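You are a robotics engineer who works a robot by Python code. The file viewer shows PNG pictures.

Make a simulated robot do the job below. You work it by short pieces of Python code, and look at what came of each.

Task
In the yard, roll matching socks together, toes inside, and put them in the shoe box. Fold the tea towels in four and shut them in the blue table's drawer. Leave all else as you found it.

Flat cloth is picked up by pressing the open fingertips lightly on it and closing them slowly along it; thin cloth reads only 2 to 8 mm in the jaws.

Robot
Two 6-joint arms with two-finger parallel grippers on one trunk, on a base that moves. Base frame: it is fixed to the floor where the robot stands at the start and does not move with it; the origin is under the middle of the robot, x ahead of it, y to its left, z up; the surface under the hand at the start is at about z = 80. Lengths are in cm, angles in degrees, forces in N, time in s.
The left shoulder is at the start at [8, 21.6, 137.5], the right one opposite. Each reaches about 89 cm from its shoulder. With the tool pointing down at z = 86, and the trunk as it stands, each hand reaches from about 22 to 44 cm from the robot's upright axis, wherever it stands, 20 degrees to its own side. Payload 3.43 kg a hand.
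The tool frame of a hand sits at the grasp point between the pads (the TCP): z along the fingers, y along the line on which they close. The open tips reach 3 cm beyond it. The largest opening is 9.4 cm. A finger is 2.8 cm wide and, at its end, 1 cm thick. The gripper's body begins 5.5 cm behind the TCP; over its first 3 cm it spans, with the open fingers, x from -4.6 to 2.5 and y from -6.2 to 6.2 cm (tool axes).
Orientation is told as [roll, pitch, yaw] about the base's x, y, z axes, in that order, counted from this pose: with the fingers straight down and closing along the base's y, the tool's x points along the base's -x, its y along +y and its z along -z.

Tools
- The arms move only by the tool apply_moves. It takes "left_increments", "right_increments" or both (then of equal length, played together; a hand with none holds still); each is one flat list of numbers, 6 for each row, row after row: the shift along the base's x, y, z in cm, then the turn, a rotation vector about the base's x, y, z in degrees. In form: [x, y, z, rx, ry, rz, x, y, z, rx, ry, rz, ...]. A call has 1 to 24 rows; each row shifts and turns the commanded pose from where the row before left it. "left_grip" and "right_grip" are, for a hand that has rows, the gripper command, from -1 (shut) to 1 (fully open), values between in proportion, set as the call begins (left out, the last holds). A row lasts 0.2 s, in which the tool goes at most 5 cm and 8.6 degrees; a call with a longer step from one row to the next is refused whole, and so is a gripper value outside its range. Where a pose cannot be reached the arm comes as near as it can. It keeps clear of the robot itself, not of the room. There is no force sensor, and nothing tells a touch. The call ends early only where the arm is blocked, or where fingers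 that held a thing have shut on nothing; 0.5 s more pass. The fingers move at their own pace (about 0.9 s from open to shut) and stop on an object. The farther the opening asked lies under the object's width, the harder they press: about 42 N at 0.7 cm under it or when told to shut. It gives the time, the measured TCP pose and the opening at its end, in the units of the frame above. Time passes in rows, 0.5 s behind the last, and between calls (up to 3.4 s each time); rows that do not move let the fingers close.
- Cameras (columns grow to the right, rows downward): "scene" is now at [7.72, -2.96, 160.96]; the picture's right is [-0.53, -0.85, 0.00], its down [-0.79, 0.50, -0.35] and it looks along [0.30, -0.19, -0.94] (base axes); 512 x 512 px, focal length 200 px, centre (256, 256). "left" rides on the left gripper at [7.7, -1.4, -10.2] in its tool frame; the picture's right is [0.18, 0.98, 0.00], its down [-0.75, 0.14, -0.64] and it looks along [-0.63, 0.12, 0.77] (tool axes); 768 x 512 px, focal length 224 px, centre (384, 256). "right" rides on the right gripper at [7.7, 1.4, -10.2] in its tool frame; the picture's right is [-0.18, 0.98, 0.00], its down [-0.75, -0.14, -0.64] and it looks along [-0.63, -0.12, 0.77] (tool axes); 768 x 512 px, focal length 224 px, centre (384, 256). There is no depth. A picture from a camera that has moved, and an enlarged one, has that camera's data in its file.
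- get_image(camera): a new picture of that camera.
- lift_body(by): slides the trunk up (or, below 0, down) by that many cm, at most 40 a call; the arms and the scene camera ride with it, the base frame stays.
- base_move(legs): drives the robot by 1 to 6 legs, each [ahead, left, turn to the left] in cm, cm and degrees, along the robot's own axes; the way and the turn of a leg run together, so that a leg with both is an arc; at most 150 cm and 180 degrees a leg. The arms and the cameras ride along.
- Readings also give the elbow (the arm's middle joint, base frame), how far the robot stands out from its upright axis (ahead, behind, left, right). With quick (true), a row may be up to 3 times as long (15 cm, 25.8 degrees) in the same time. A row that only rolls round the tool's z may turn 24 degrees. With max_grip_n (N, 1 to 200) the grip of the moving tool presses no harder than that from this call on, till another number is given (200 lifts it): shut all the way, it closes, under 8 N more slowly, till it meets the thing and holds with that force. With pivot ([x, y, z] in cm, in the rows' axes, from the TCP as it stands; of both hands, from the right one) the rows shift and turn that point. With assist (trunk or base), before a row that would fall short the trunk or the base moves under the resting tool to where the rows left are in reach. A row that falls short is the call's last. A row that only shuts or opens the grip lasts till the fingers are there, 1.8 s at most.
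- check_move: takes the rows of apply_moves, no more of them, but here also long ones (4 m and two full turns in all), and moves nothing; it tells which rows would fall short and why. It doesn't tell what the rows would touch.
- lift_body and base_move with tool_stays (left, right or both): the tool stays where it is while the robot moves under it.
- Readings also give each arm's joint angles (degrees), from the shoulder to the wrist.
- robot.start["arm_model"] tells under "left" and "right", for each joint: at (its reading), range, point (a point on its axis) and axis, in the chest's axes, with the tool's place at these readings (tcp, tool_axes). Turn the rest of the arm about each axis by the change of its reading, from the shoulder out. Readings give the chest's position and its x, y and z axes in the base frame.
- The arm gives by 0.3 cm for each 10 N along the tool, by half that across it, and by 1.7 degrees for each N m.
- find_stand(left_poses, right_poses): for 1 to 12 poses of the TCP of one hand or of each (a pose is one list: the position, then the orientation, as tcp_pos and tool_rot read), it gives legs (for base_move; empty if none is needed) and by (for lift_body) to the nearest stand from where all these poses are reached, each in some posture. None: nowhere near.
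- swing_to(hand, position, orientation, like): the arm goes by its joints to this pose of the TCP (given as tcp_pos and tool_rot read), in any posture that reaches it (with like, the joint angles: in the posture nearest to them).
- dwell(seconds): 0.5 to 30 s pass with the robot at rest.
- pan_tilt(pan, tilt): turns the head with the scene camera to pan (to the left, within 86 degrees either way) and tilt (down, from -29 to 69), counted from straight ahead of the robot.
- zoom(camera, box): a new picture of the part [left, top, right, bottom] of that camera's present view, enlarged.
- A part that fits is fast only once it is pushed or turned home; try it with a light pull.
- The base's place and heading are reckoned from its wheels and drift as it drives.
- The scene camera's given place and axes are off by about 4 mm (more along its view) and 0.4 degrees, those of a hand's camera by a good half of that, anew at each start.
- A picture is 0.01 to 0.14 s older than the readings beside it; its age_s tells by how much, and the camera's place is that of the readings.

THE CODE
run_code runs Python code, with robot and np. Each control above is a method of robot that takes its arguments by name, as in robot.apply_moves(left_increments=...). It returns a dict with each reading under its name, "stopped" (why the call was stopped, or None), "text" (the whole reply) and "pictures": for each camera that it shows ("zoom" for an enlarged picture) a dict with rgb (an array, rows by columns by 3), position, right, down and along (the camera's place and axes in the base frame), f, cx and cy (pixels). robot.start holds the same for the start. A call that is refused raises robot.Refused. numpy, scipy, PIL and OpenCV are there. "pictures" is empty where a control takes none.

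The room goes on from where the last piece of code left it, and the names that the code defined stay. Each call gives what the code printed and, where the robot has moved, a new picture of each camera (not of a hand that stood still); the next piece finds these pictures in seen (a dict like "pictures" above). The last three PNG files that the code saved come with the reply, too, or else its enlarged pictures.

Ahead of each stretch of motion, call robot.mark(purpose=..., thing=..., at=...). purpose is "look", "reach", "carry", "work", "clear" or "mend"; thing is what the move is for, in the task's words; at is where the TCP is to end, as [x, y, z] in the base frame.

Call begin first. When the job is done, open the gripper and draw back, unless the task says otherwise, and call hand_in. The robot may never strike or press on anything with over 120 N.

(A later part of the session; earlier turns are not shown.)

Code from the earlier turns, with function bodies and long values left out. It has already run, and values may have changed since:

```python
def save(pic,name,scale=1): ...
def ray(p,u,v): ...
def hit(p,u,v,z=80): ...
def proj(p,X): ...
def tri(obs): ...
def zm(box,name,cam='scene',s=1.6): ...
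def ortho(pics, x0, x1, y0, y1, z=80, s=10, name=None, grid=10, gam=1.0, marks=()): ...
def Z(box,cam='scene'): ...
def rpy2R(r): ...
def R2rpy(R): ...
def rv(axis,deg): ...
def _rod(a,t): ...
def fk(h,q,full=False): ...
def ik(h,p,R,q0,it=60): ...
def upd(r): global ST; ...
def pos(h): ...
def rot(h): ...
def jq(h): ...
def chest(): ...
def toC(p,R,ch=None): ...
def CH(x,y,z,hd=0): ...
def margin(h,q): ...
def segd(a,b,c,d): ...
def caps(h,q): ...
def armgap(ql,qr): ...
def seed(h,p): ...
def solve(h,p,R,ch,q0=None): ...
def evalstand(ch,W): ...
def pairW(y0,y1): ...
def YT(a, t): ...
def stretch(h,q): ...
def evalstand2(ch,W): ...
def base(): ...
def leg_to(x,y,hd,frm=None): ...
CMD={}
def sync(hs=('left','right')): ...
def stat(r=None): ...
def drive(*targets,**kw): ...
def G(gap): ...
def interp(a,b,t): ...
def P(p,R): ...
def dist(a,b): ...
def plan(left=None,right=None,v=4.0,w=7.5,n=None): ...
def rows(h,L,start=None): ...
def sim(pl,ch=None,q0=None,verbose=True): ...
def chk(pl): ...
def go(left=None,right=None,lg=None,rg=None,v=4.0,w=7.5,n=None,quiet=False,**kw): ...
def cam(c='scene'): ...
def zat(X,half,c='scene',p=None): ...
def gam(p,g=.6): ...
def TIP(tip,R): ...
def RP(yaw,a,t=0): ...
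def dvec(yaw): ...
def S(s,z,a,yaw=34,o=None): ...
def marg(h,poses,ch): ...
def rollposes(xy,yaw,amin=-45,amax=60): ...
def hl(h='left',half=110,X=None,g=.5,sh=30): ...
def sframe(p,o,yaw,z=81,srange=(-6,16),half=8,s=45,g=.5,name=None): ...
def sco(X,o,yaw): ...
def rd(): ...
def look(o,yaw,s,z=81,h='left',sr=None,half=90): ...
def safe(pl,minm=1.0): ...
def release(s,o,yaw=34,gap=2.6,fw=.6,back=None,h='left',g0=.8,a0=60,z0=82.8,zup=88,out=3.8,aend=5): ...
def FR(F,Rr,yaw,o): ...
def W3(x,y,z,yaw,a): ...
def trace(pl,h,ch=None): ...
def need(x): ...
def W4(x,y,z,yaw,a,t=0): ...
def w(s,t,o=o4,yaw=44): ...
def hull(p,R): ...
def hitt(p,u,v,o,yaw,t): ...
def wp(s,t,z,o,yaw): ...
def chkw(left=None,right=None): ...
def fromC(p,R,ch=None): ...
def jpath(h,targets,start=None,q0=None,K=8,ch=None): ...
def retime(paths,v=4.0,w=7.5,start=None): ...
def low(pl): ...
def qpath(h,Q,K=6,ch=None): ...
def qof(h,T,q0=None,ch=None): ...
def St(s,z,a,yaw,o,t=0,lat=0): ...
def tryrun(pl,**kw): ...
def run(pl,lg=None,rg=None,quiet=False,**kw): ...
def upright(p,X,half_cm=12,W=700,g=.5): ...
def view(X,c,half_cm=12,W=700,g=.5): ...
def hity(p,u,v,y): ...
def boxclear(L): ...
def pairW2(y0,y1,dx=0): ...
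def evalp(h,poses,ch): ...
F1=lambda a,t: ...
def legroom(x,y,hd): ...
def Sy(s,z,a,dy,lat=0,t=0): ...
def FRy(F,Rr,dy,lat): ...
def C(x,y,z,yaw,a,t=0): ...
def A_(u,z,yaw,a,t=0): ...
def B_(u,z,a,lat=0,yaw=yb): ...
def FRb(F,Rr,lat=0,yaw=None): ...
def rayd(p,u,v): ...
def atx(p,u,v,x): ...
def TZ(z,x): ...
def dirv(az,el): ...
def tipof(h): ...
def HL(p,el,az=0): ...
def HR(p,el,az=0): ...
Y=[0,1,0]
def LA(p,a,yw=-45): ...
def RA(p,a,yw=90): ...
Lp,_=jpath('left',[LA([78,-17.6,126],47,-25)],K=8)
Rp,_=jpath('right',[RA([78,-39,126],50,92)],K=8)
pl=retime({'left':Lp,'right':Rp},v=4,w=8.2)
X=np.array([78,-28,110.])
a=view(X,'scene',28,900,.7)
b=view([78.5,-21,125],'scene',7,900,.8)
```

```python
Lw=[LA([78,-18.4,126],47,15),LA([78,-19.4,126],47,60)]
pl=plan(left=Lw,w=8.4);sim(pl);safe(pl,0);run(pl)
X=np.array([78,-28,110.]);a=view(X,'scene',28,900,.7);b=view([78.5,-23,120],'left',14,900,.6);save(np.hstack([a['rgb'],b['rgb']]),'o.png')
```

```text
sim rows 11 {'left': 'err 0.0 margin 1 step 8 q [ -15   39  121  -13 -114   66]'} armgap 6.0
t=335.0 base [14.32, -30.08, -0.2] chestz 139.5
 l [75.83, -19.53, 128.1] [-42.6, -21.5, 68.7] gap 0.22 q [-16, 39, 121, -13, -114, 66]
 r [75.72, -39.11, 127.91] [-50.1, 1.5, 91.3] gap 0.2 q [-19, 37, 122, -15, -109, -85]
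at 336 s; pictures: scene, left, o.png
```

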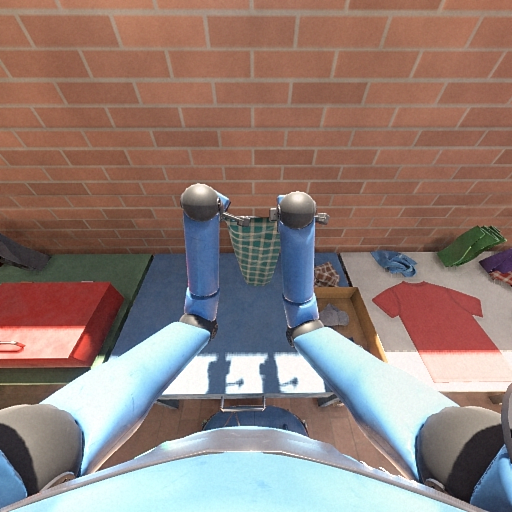

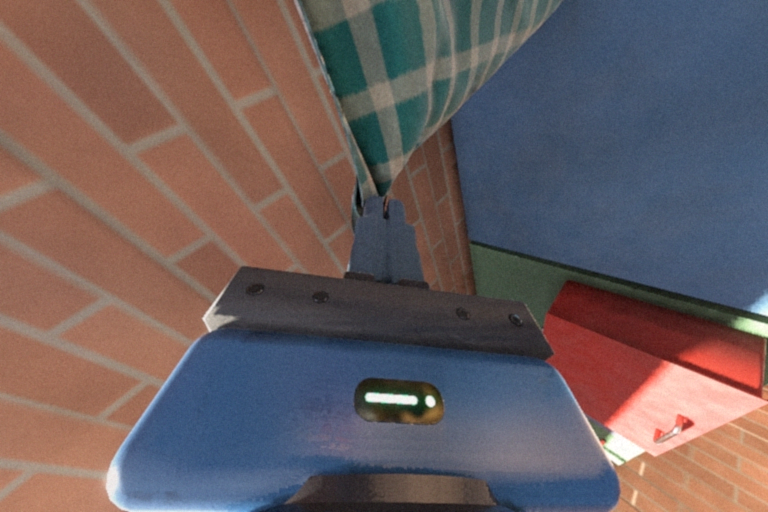

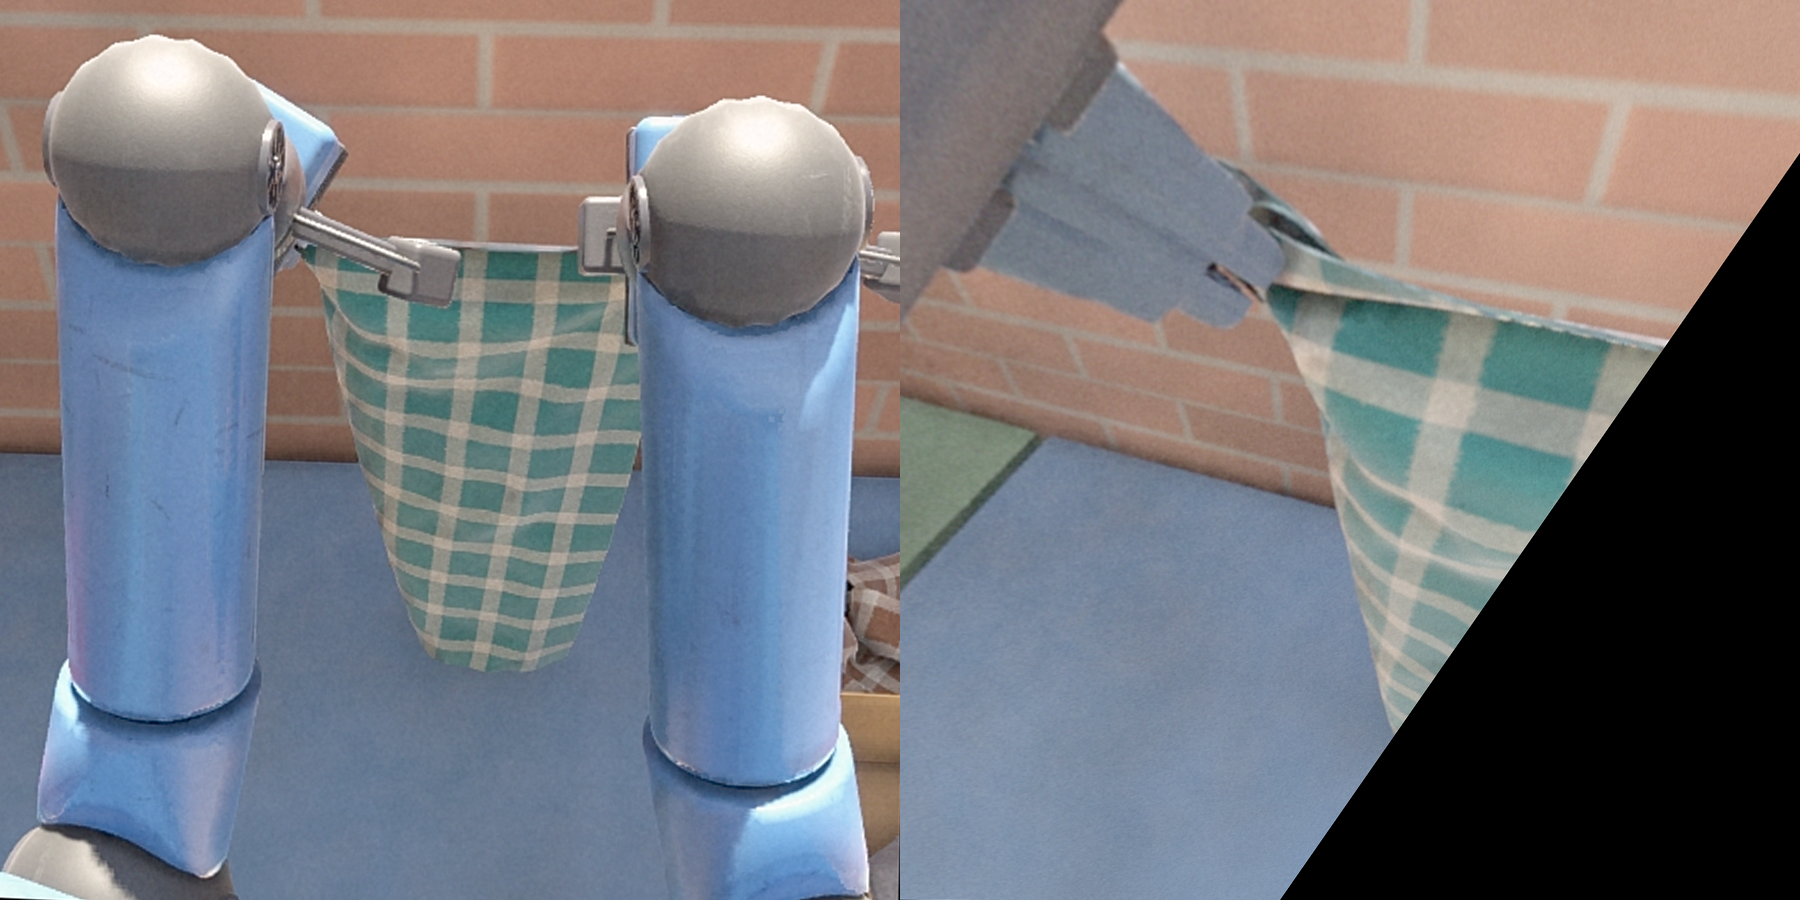

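```python
RBt=TZ(dirv(12,-18),[0,-.25,1]);TB=TIP([77,-33,135],RBt)
RAt=TZ(dirv(-22,-8),[0,0,-1]);tA=np.array([73.5,-30.5,114.6])
tl0,tr0=tipof('left'),tipof('right');Lq=[];Rq=[]
for t in np.linspace(0,1,13)[1:]:
    tr=tr0+(np.array([77,-33,135])-tr0)*t;ang=np.radians(90-83*t);Dd=19.6+1.2*t
    v=np.array([-3.5*t-2*np.sin(np.pi*t),np.sin(ang)*Dd,-np.cos(ang)*Dd]);v*=Dd/np.linalg.norm(v)
    Rq.append(TIP(tr,interp(CMD['right'],TB,t)[1]));Lq.append(TIP(tr+v,interp(CMD['left'],(tA,RAt),t)[1]))
pl=retime({'left':Lq,'right':Rq},v=4,w=8.4);sim(pl);chk(pl);print(pl['left'][-1][0]+3*RAt[:,2])
```

```text
sim rows 10 {'left': 'err 0.0 margin 8 step 9 q [-24   0 123  -3 -42   3]', 'right': 'err 0.0 margin 7 step 8 q [ -23   36  130  -11  -94 -163]'} armgap 7.6
check: every row is in reach
[ 73.54852241 -30.50026012 114.64125242]
at 336 s; pictures: scene
```

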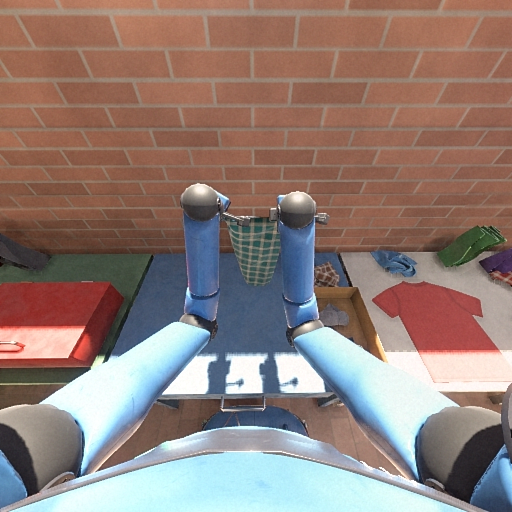

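```python
robot.mark(purpose='mend',thing='green tea towel',at=pl['left'][-1][0].tolist())
run(pl)
X=np.array([75,-31,114.]);a=view(X,'scene',16,600,.7);b=view(X,'left',10,600,.6);c_=view(X,'right',12,600,.6)
save(np.hstack([a['rgb'],b['rgb'],c_['rgb']]),'o.png')
```

```text
t=338.1 base [14.32, -30.08, -0.2] chestz 139.5
 l [70.78, -29.52, 115.18] [0.0, -82.3, -21.7] gap 0.22 q [-24, 0, 124, -4, -42, 4]
 r [74.16, -33.74, 135.88] [-37.8, 67.2, 151.8] gap 0.2 q [-23, 36, 130, -11, -94, -163]
at 341 s; pictures: scene, right, left, o.png
```

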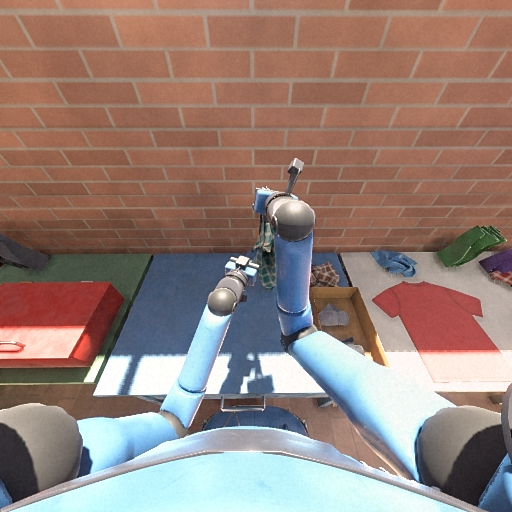

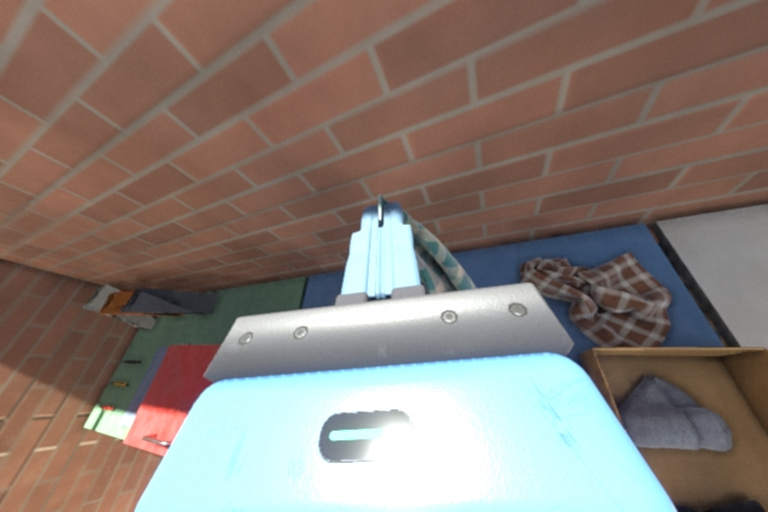

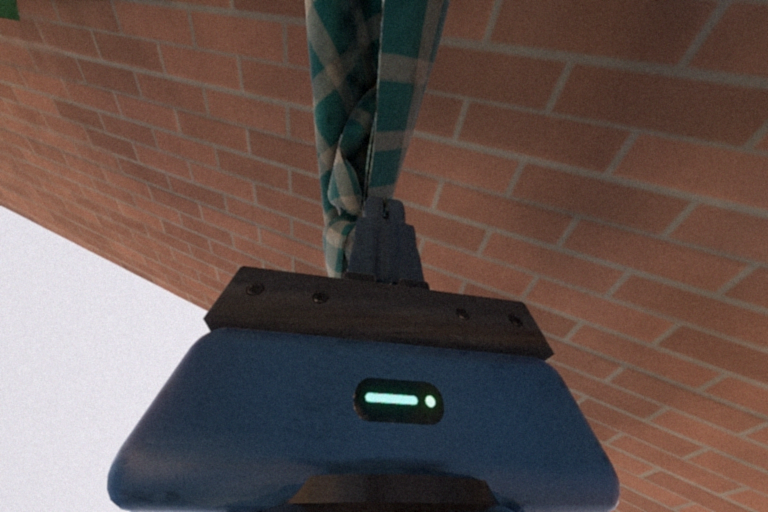

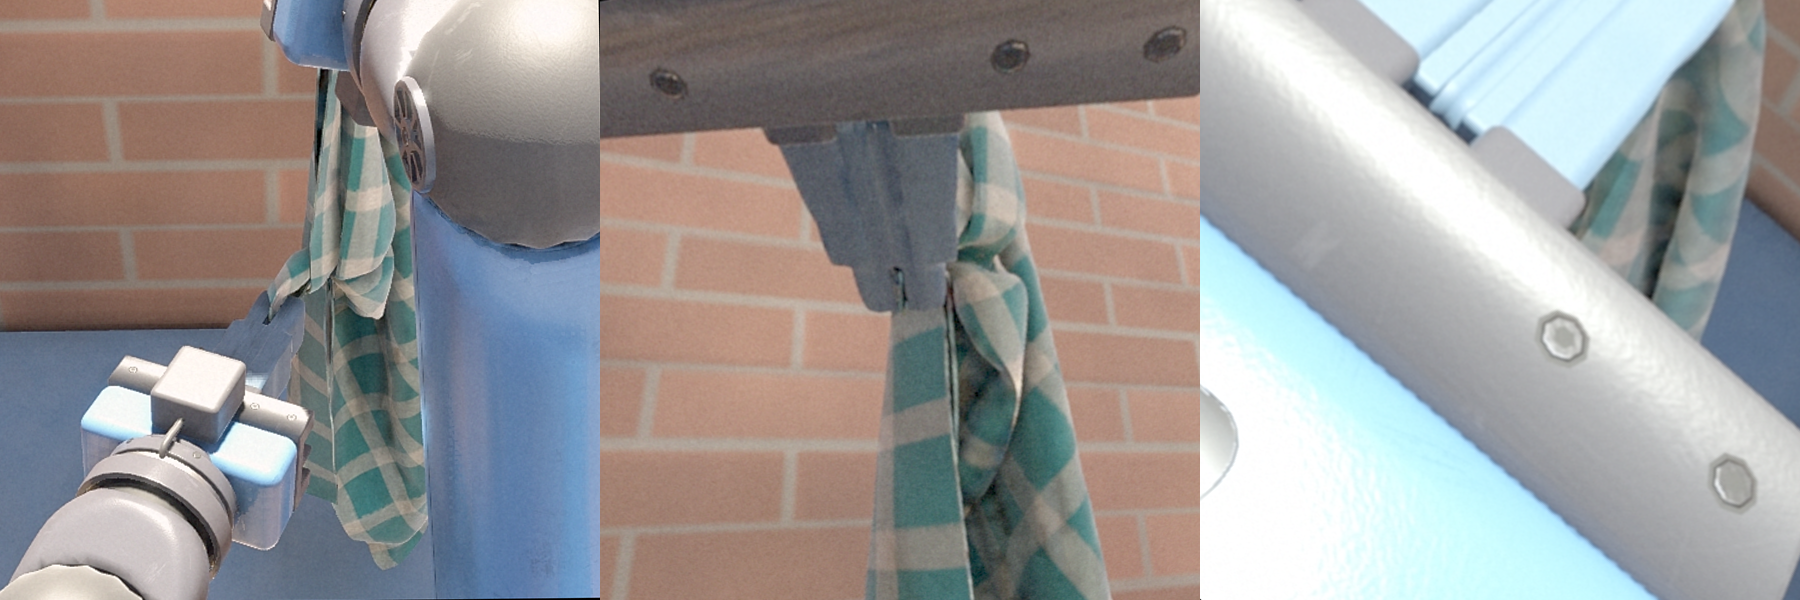

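```python
go(left=[CMD['left']],lg=3.6,n=[2],quiet=True)
T=TIP([66,-27,104],TZ(dirv(-22,-14),[0,0,-1]))
pl=plan(left=[TIP(tipof('left')+[-3,1.5,-3],RAt),T],v=4);safe(pl);run(pl)
X=np.array([76,-32,104.]);a=view(X,'scene',22,900,.7);b=view(X,'left',16,900,.6);PA,PB=a,b
save(np.hstack([a['rgb'],b['rgb']]),'o.png')
```

```text
t=344.6 base [14.32, -30.08, -0.2] chestz 139.5
 l [63.34, -26.1, 104.86] [0.2, -76.1, -22.2] gap 3.61 q [-24, -17, 124, -4, -32, 4]
 r [74.25, -33.79, 135.9] [-37.9, 67.1, 151.6] gap 0.2 q [-23, 36, 130, -11, -94, -163]
at 347 s; pictures: scene, left, o.png
```

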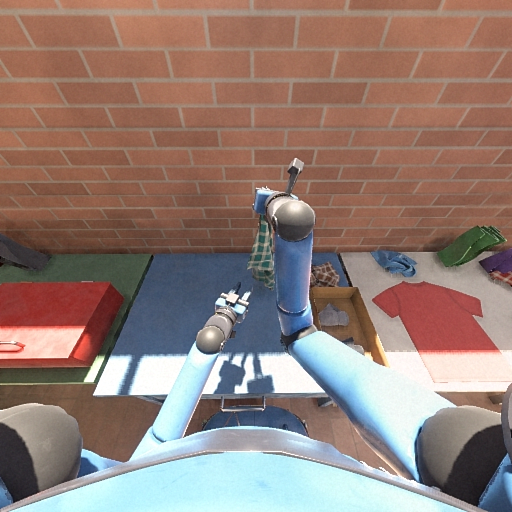

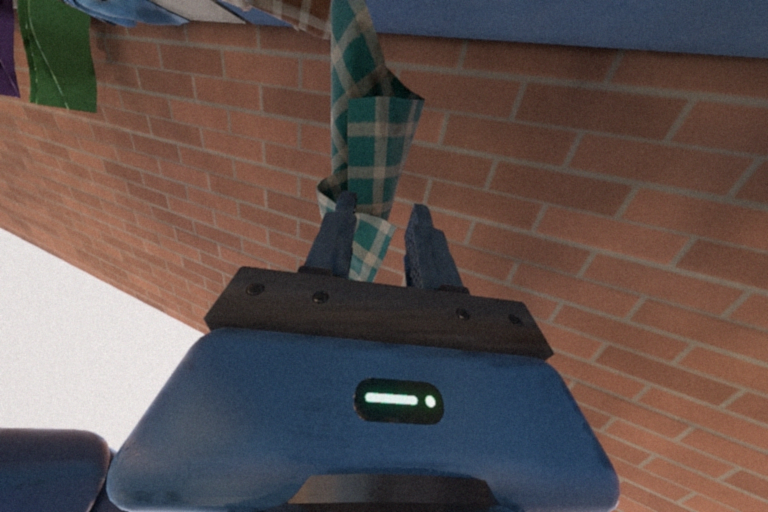

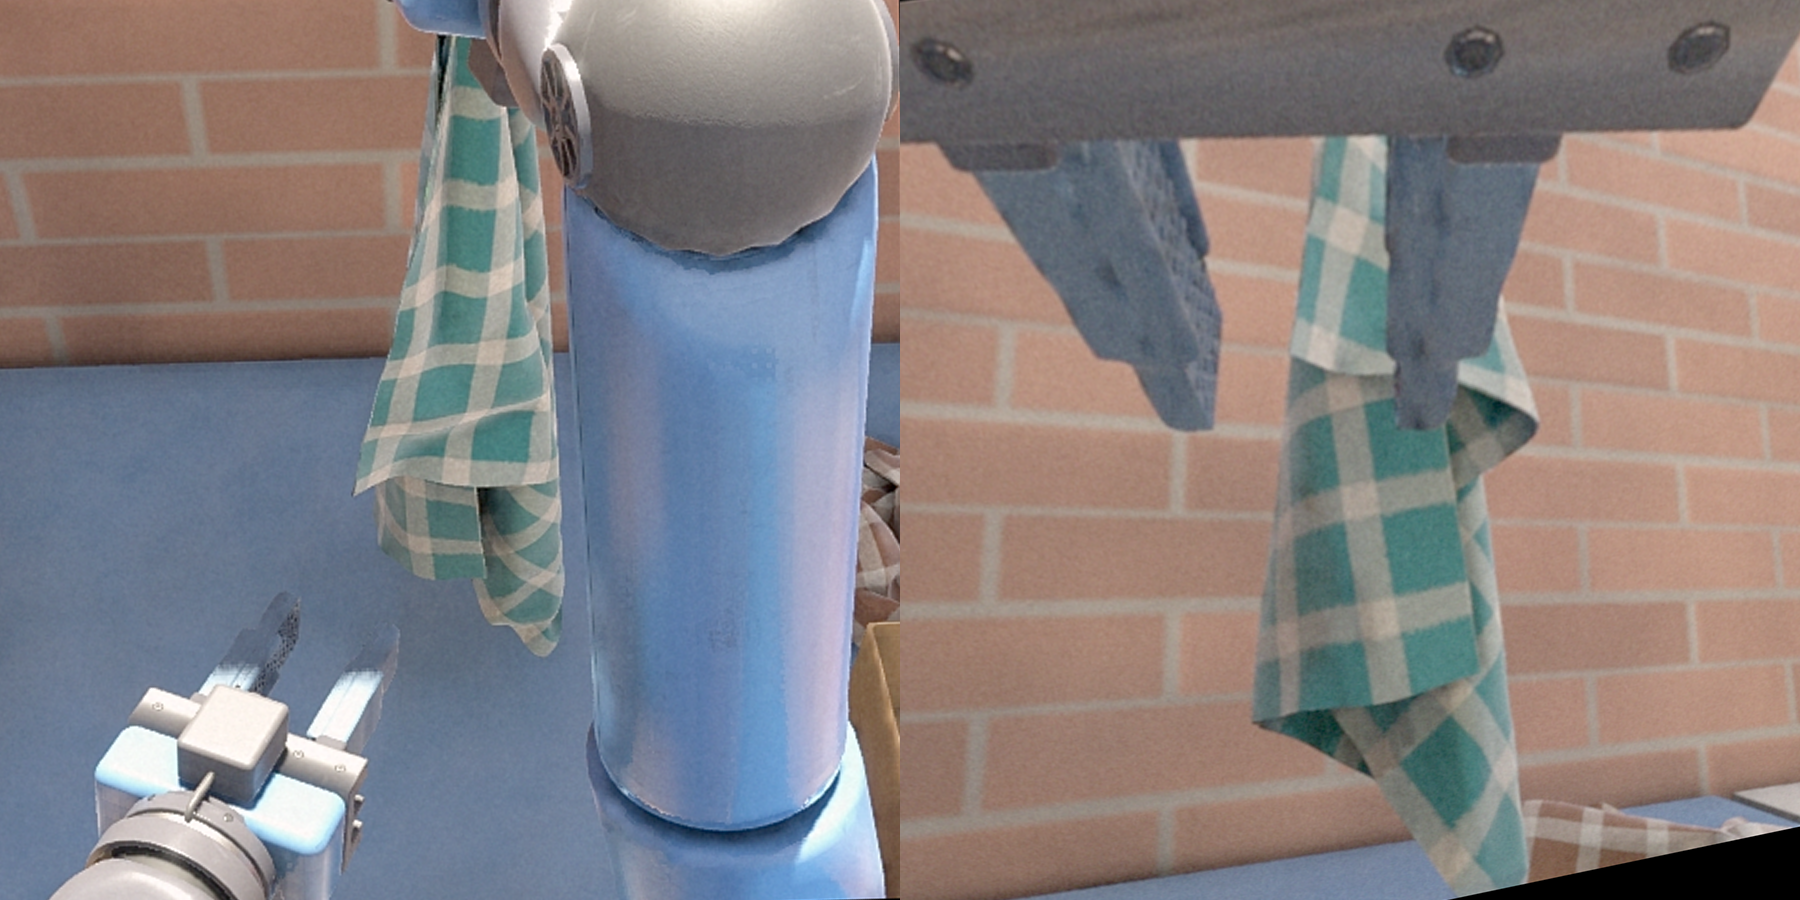

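```python
for nm,a_,b_ in(('A',(353,496),(391,355)),('A hem+1',(388,480),(432,368)),('A up',(370,425),(405,222)),('D',(484,577),(578,672)),('D hem',(425,578),(492,703)),('C',(542,657),(600,900))):
    Xx,e=tri([(PA,*a_),(PB,*b_)]);print(nm,Xx.round(1),e)
a=view([72,-28,111],'scene',7,800,.7);b=view([72,-28,111],'left',7,800,.6);save(np.hstack([a['rgb'],b['rgb']]),'o.png');PA2,PB2=a,b
```

```text
A [ 71.6 -27.9 106. ] [0.59, 0.59]
A hem+1 [ 72.4 -29.5 106. ] [0.55, 0.55]
A up [ 72.2 -28.7 110.4] [0.39, 0.39]
D [ 72.8 -34.2  96.9] [0.76, 0.76]
D hem [ 73.4 -31.4  96.1] [0.93, 0.93]
C [ 73.6 -36.6  89.4] [0.47, 0.47]
at 351 s; pictures: o.png
```

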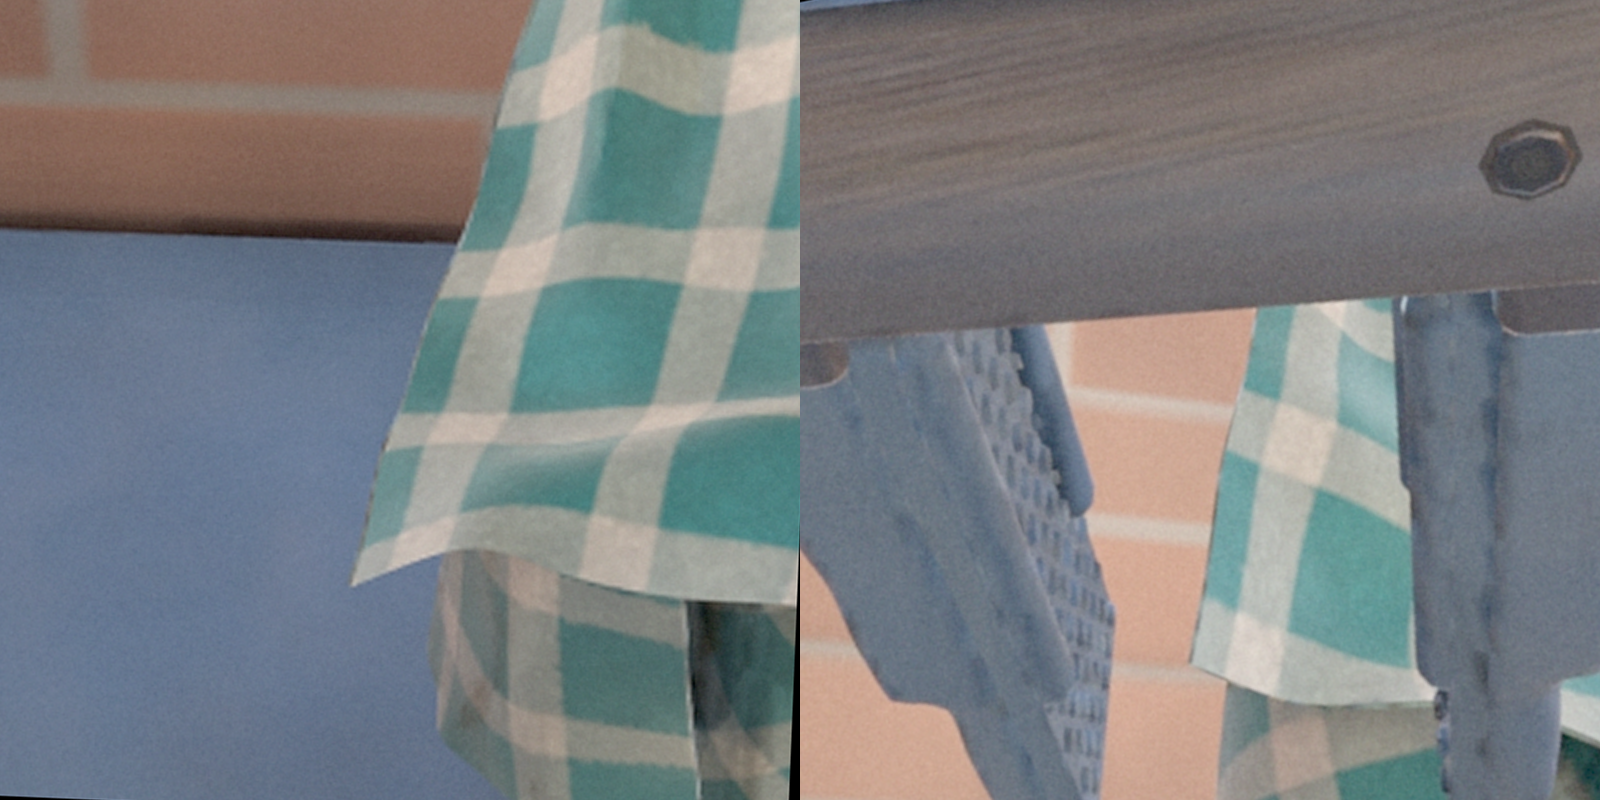

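```python
A0=np.array([71.6,-28.2,106.]);dz=dirv(-64,-6);R=TZ(dz,[0,0,-1])
robot.mark(purpose='reach',thing='green tea towel',at=(A0+[0,0,1.5]).tolist())
pl=plan(left=[TIP(A0+[0,0,1.5]-dz*3.5,R)],w=8.4);sim(pl);safe(pl);run(pl,lg=3.0)
a=view(A0,'scene',7,800,.7);b=view(A0,'left',7,800,.6);save(np.hstack([a['rgb'],b['rgb']]),'o.png');PA,PB=a,b
```

```text
sim rows 6 {'left': 'err 0.0 margin 24 step 27 q [  7   4 104  78 -74 -69]'} armgap 11.6
t=353.1 base [14.32, -30.08, -0.2] chestz 139.5
 l [68.87, -22.43, 108.26] [1.5, -84.2, -65.5] gap 3.01 q [7, 4, 105, 78, -74, -69]
 r [74.34, -33.72, 135.86] [-37.8, 67.1, 151.7] gap 0.2 q [-23, 36, 130, -11, -94, -163]
at 354 s; pictures: scene, left, o.png
```

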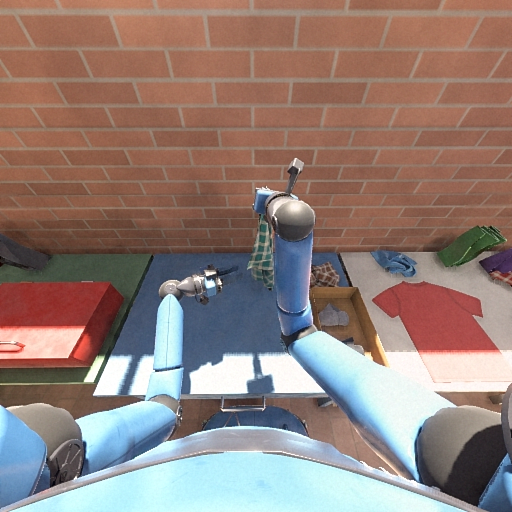

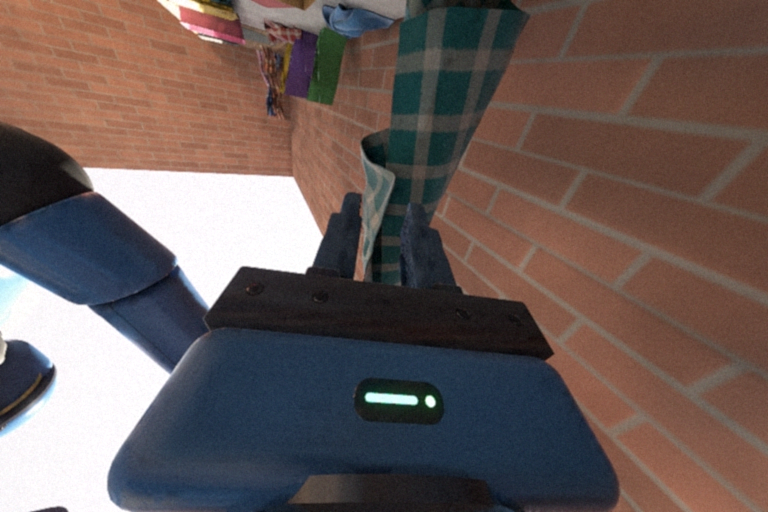

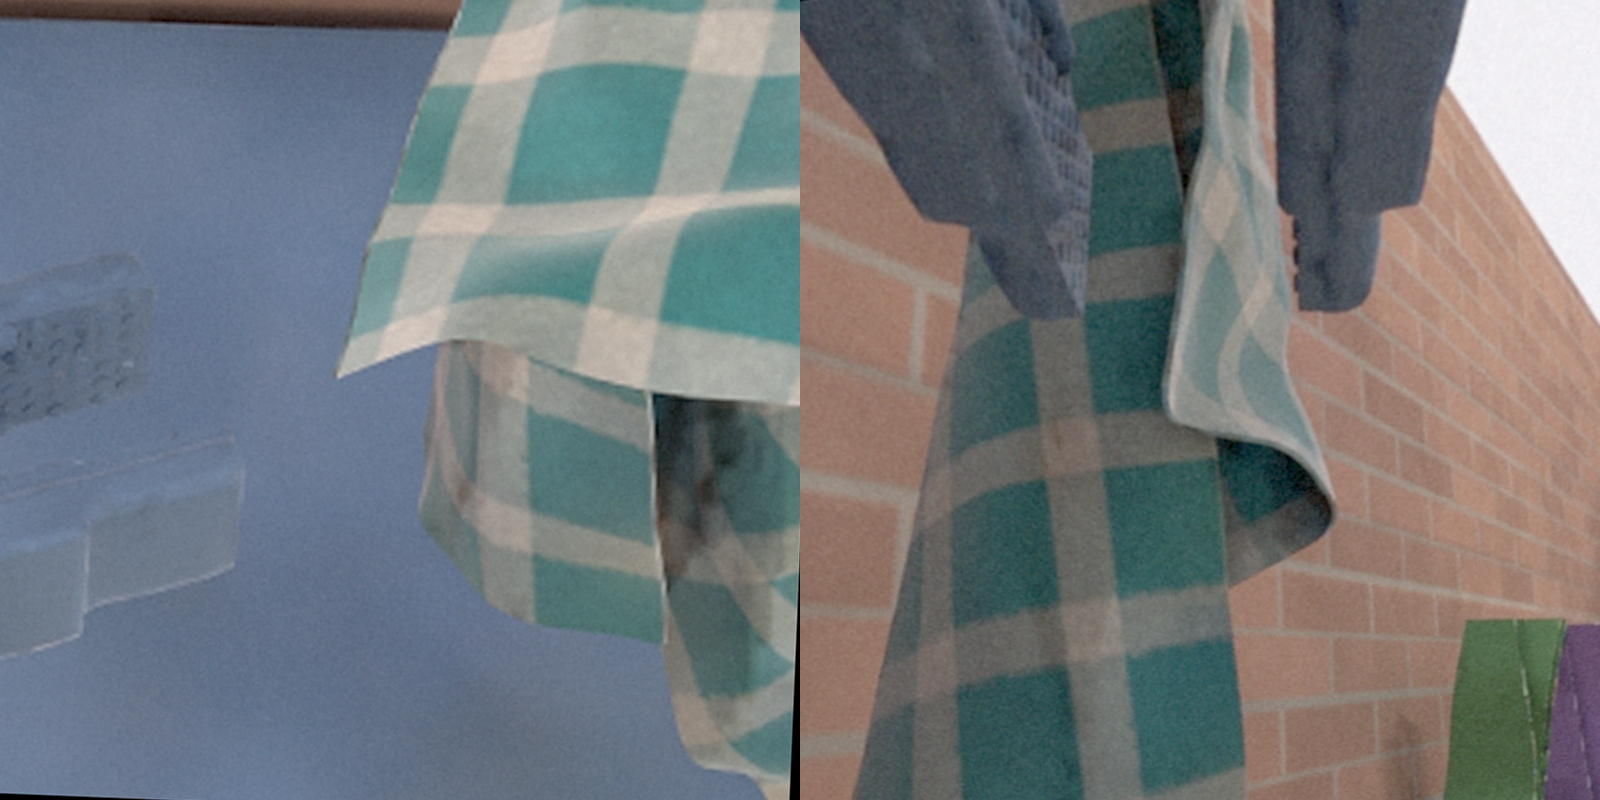

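```python
Xa,e=tri([(PA,337,378),(PB,368,418)]);print(Xa.round(2),e)
Xb,e=tri([(PB2,392,661),(PB,368,418)]);print(Xb.round(2),e)
Xh,e=tri([(PA,445,340),(PB,425,440)]);print(Xh.round(2),e)
Ac=(Xa+Xb)/2
dz=dirv(-68,-6);R=TZ(dz,[0,0,-1]);lat=dirv(22,0)
tipA=Ac+dz*2.8-lat*.15+[0,0,1.55];print(tipA.round(2))
pl=plan(left=[TIP(tipA-dz*3,R),TIP(tipA,R)],v=[3,1.6]);safe(pl);run(pl,quiet=True)
b=view(Ac,'left',6,600,.6)
go(left=[CMD['left']],lg=0,n=[3])
a2=view(Ac,'scene',6,600,.7);b2=view(Ac,'left',6,600,.6)
save(np.hstack([b['rgb'],a2['rgb'],b2['rgb']]),'o.png')
```

```text
[ 71.95 -27.24 105.7 ] [0.31, 0.31]
[ 71.97 -27.87 105.96] [0.3, 0.3]
[ 72.32 -29.27 105.93] [0.65, 0.65]
[ 72.87 -30.19 107.09]
t=356.7 base [14.32, -30.08, -0.2] chestz 139.5
 l [71.79, -27.53, 107.52] [0.2, -84.2, -68.0] gap 0.55 q [0, 10, 96, 78, -70, -71]
 r [74.22, -33.77, 135.92] [-37.9, 67.1, 151.6] gap 0.2 q [-23, 36, 130, -11, -94, -163]
at 357 s; pictures: scene, left, o.png
```

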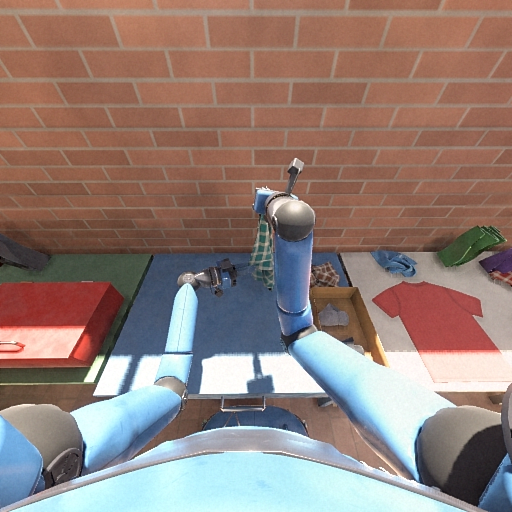

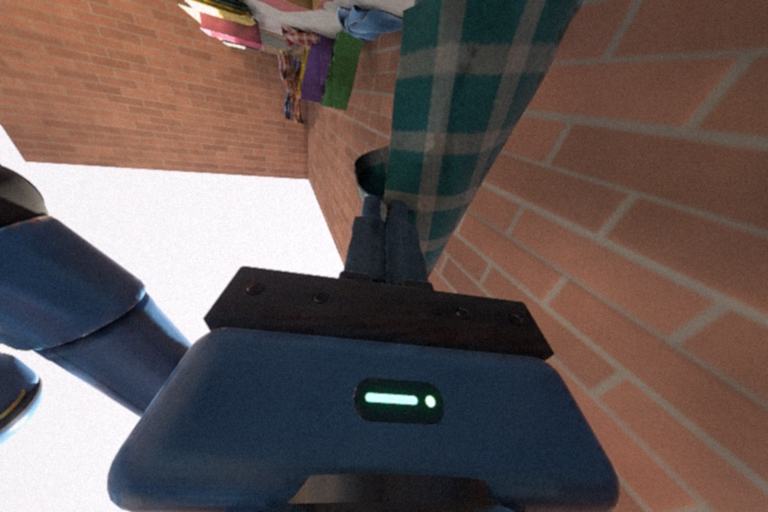

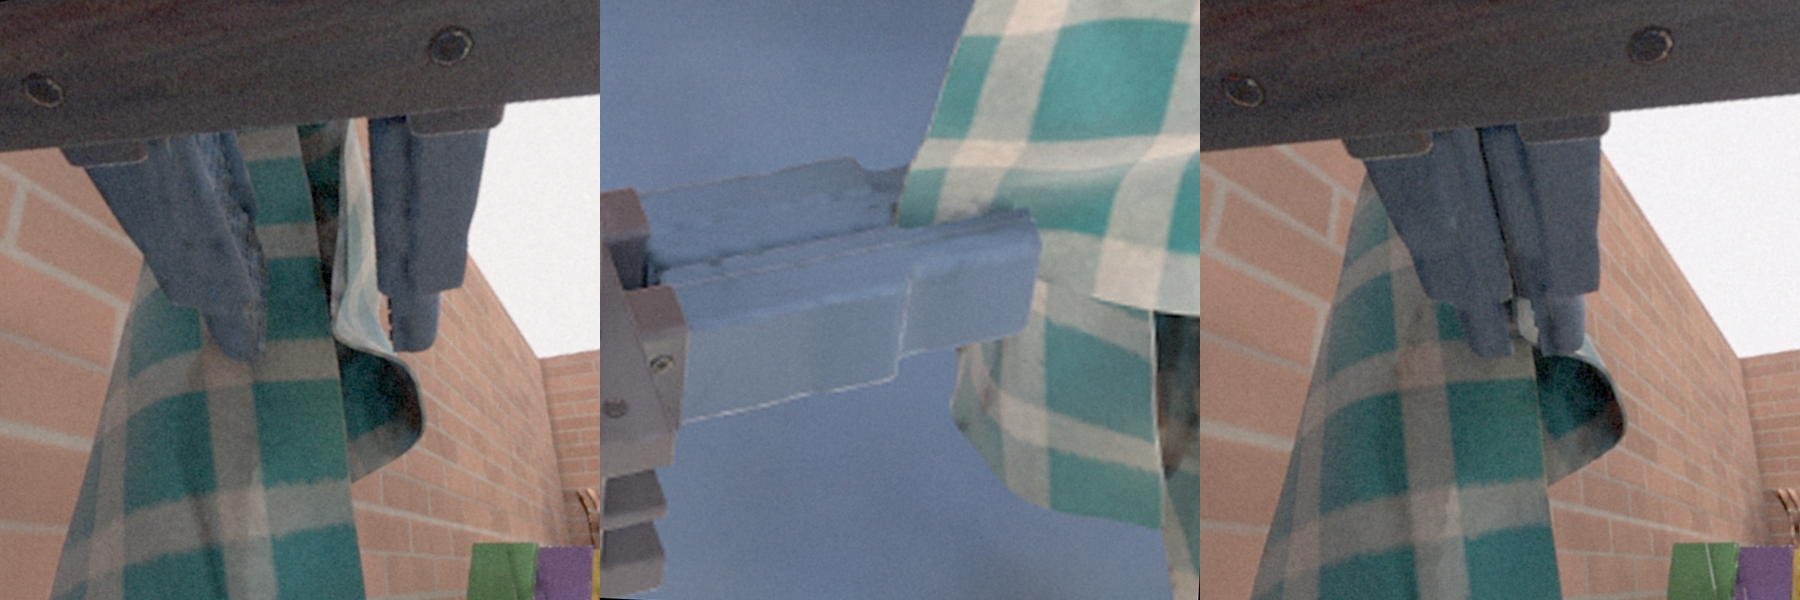

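```python
robot.mark(purpose='work',thing='green tea towel',at=[75,-15.5,126])
def spread(TLr,TRr,tl1,tr1,top,D0,D1,bulge=2.0,N=14):
    """the upper hand goes straight, the lower one swings about it"""
    tl0,tr0=tipof('left'),tipof('right');Lq=[];Rq=[];tl1=np.array(tl1,float);tr1=np.array(tr1,float)
    a0,a1,b0,b1=(tr0,tr1,tl0,tl1) if top=='right' else (tl0,tl1,tr0,tr1)
    v0=(b0-a0)/np.linalg.norm(b0-a0);v1=(b1-a1)/np.linalg.norm(b1-a1)
    for t in np.linspace(0,1,N+1)[1:]:
        a=a0+(a1-a0)*t;v=v0*np.sin((1-t)*np.pi/2)+v1*np.sin(t*np.pi/2);v/=np.linalg.norm(v)
        v=v+np.array([-bulge/D0*np.sin(np.pi*t),0,0]);v/=np.linalg.norm(v)
        b=a+v*(D0+(D1-D0)*t-1.0*np.sin(np.pi*t))
        tl,tr=(b,a) if top=='right' else (a,b)
        Lq.append(TIP(tl,interp(CMD['left'],(tl,TLr),t)[1]));Rq.append(TIP(tr,interp(CMD['right'],(tr,TRr),t)[1]))
    return retime({'left':Lq,'right':Rq},v=4,w=8.4)
D0=np.linalg.norm(tipof('left')-tipof('right'));print(D0)
pl=spread(LA([0,0,0],58,-90)[1],RA([0,0,0],58,90)[1],[77,-15.7,124],[77,-43.2,124],'right',D0,27.5)
sim(pl);safe(pl,0);run(pl)
X=np.array([77,-29.5,106.]);a=view(X,'scene',28,900,.7);b=view([77,-22,110],'left',20,900,.6);save(np.hstack([a['rgb'],b['rgb']]),'o.png')
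```

```text
28.357628983903517
sim rows 11 {'left': 'err 0.0 margin 15 step 10 q [-11  26 130 -10 -99 -85]', 'right': 'err 0.0 margin 16 step 7 q [-14  27 129 -12 -99 -84]'} armgap 17.5
t=360.0 base [14.32, -30.08, -0.2] chestz 139.5
 l [74.5, -15.89, 125.72] [58.2, 0.0, -90.4] gap 0.48 q [-11, 27, 130, -10, -99, -86]
 r [74.49, -43.54, 125.56] [-57.8, 0.1, 90.0] gap 0.2 q [-14, 27, 129, -11, -99, -85]
at 362 s; pictures: scene, right, left, o.png
```

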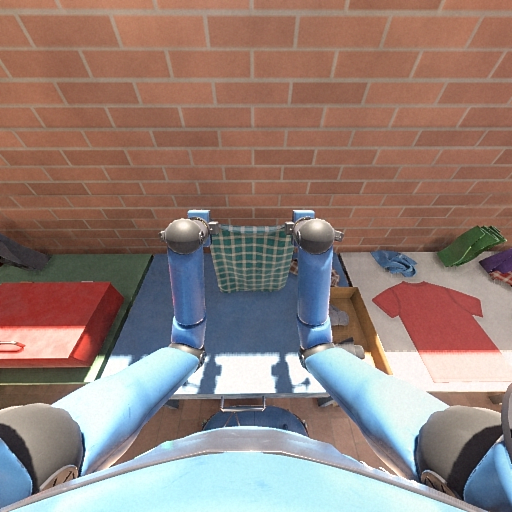

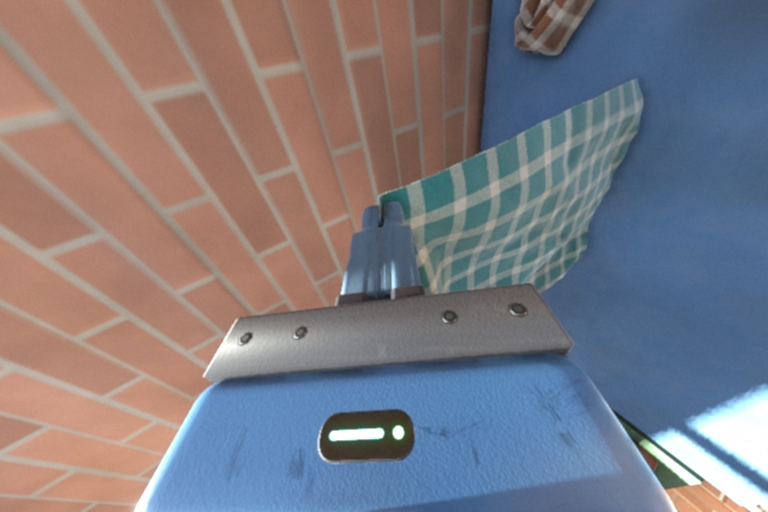

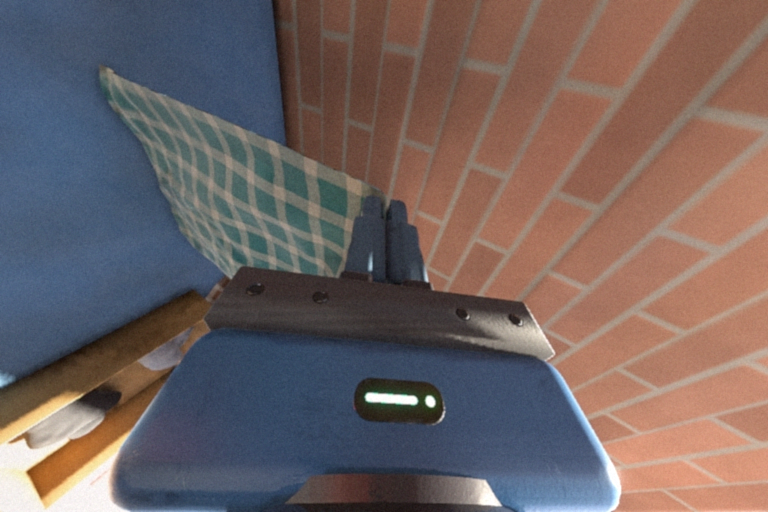

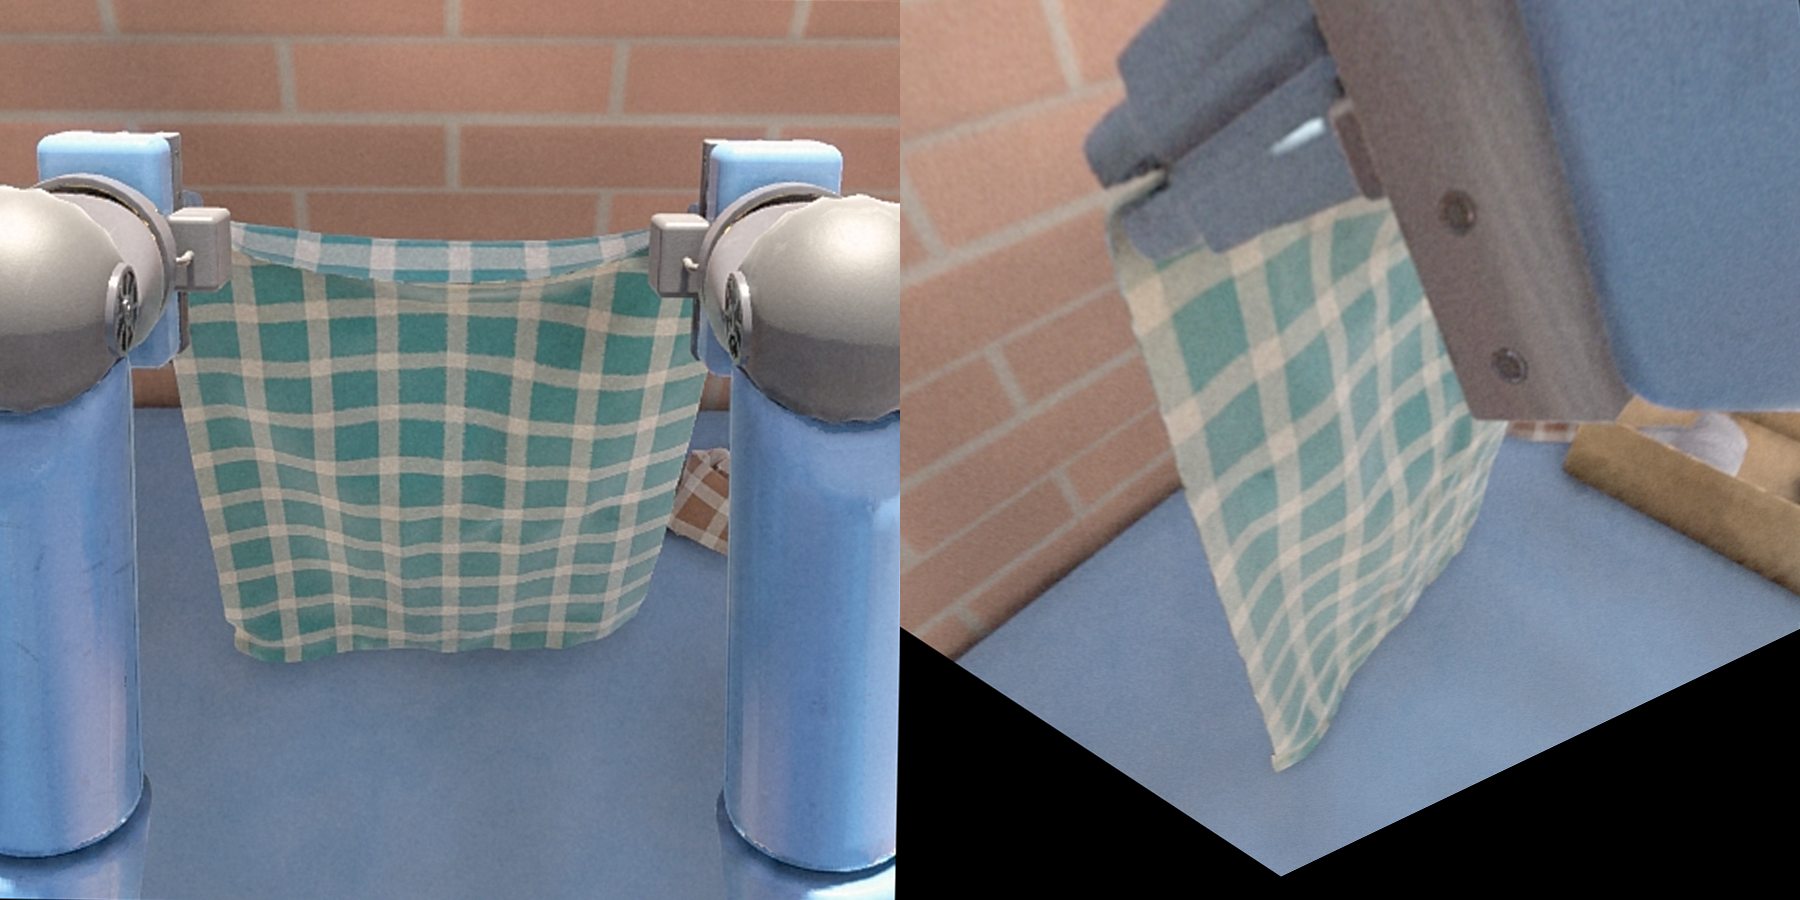

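```python
pS=zat([77,-29.5,88],45);pL=cam('left');pR=cam('right')
print('BL',tri([(a,236,652),(b,377,770)]))
u,v=proj(pS,[77,-44,86]);save(gam(pS,.8),'o.png')
print('BR',tri([(a,640,612),(pR,638,80)]))
for p,aa in(([72,-15.3,118],55),([62,-15.3,109],48),([54,-15.3,102],40),([52,-15.3,100],40),([62,-15.3,96],20),([72,-15.3,84],0),([72,-15.3,82],-20)):
    print(p,aa,evalp('left',[LA(p,aa,-90)],chest()))
```

```text
BL (array([ 76.65790172, -13.75853321,  83.48915202]), [0.57, 0.57])
BR (array([ 78.87981958, -44.18795484,  84.88121009]), [0.44, 0.44])
[72, -15.3, 118] 55 [(0.0, -12, 137, -10, -96)]
[62, -15.3, 109] 48 [(0.0, -16, 145, -12, -92)]
[54, -15.3, 102] 40 [(0.5, -21, 147, -14, -87)]
[52, -15.3, 100] 40 [(0.0, -24, 146, -15, -82)]
[62, -15.3, 96] 20 [(0.0, -11, 123, -4, -104)]
[72, -15.3, 84] 0 [(0.0, -7, 72, 0, -95)]
[72, -15.3, 82] -20 [(0.0, -6, 25, 2, -92)]
at 363 s; pictures: o.png
```

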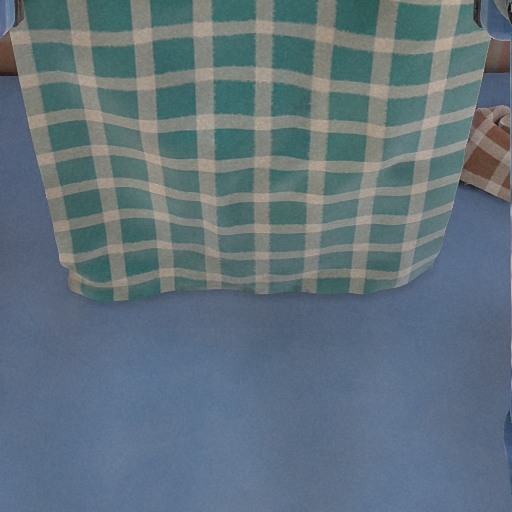

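```python
def both(x,z,a,yc=-29.45,D=28.2): return LA([x,yc+D/2,z],a,-90),RA([x,yc-D/2,z],a,90)
def two(L,**k): 
    W=[both(*p,**k) for p in L];return [w_[0] for w_ in W],[w_[1] for w_ in W]
robot.mark(purpose='work',thing='green tea towel',at=[72.5,-15.3,84])
Lw,Rw=two([(76,120.5,56),(70,115.6,52),(62,108,45),(53.5,99.5,36)])
pl=plan(Lw,Rw,v=3.6);sim(pl);safe(pl,0);run(pl)
pS=zat([66,-29.5,80],60);ortho([pS],48,84,-50,-10,z=80.2,s=22,grid=2,name='o.png',gam=.8)
```

```text
sim rows 11 {'left': 'err 0.0 margin 2 step 6 q [-21 -22 145 -12 -88 -72]', 'right': 'err 0.0 margin 3 step 5 q [-25 -21 144 -14 -90 -69]'} armgap 18.2
t=365.3 base [14.32, -30.08, -0.2] chestz 139.5
 l [51.7, -15.42, 102.06] [36.1, -0.2, -90.1] gap 0.48 q [-21, -22, 145, -12, -89, -72]
 r [51.74, -43.83, 101.88] [-35.8, 0.1, 90.2] gap 0.2 q [-24, -21, 144, -14, -90, -70]
at 366 s; pictures: scene, right, left, o.png
```

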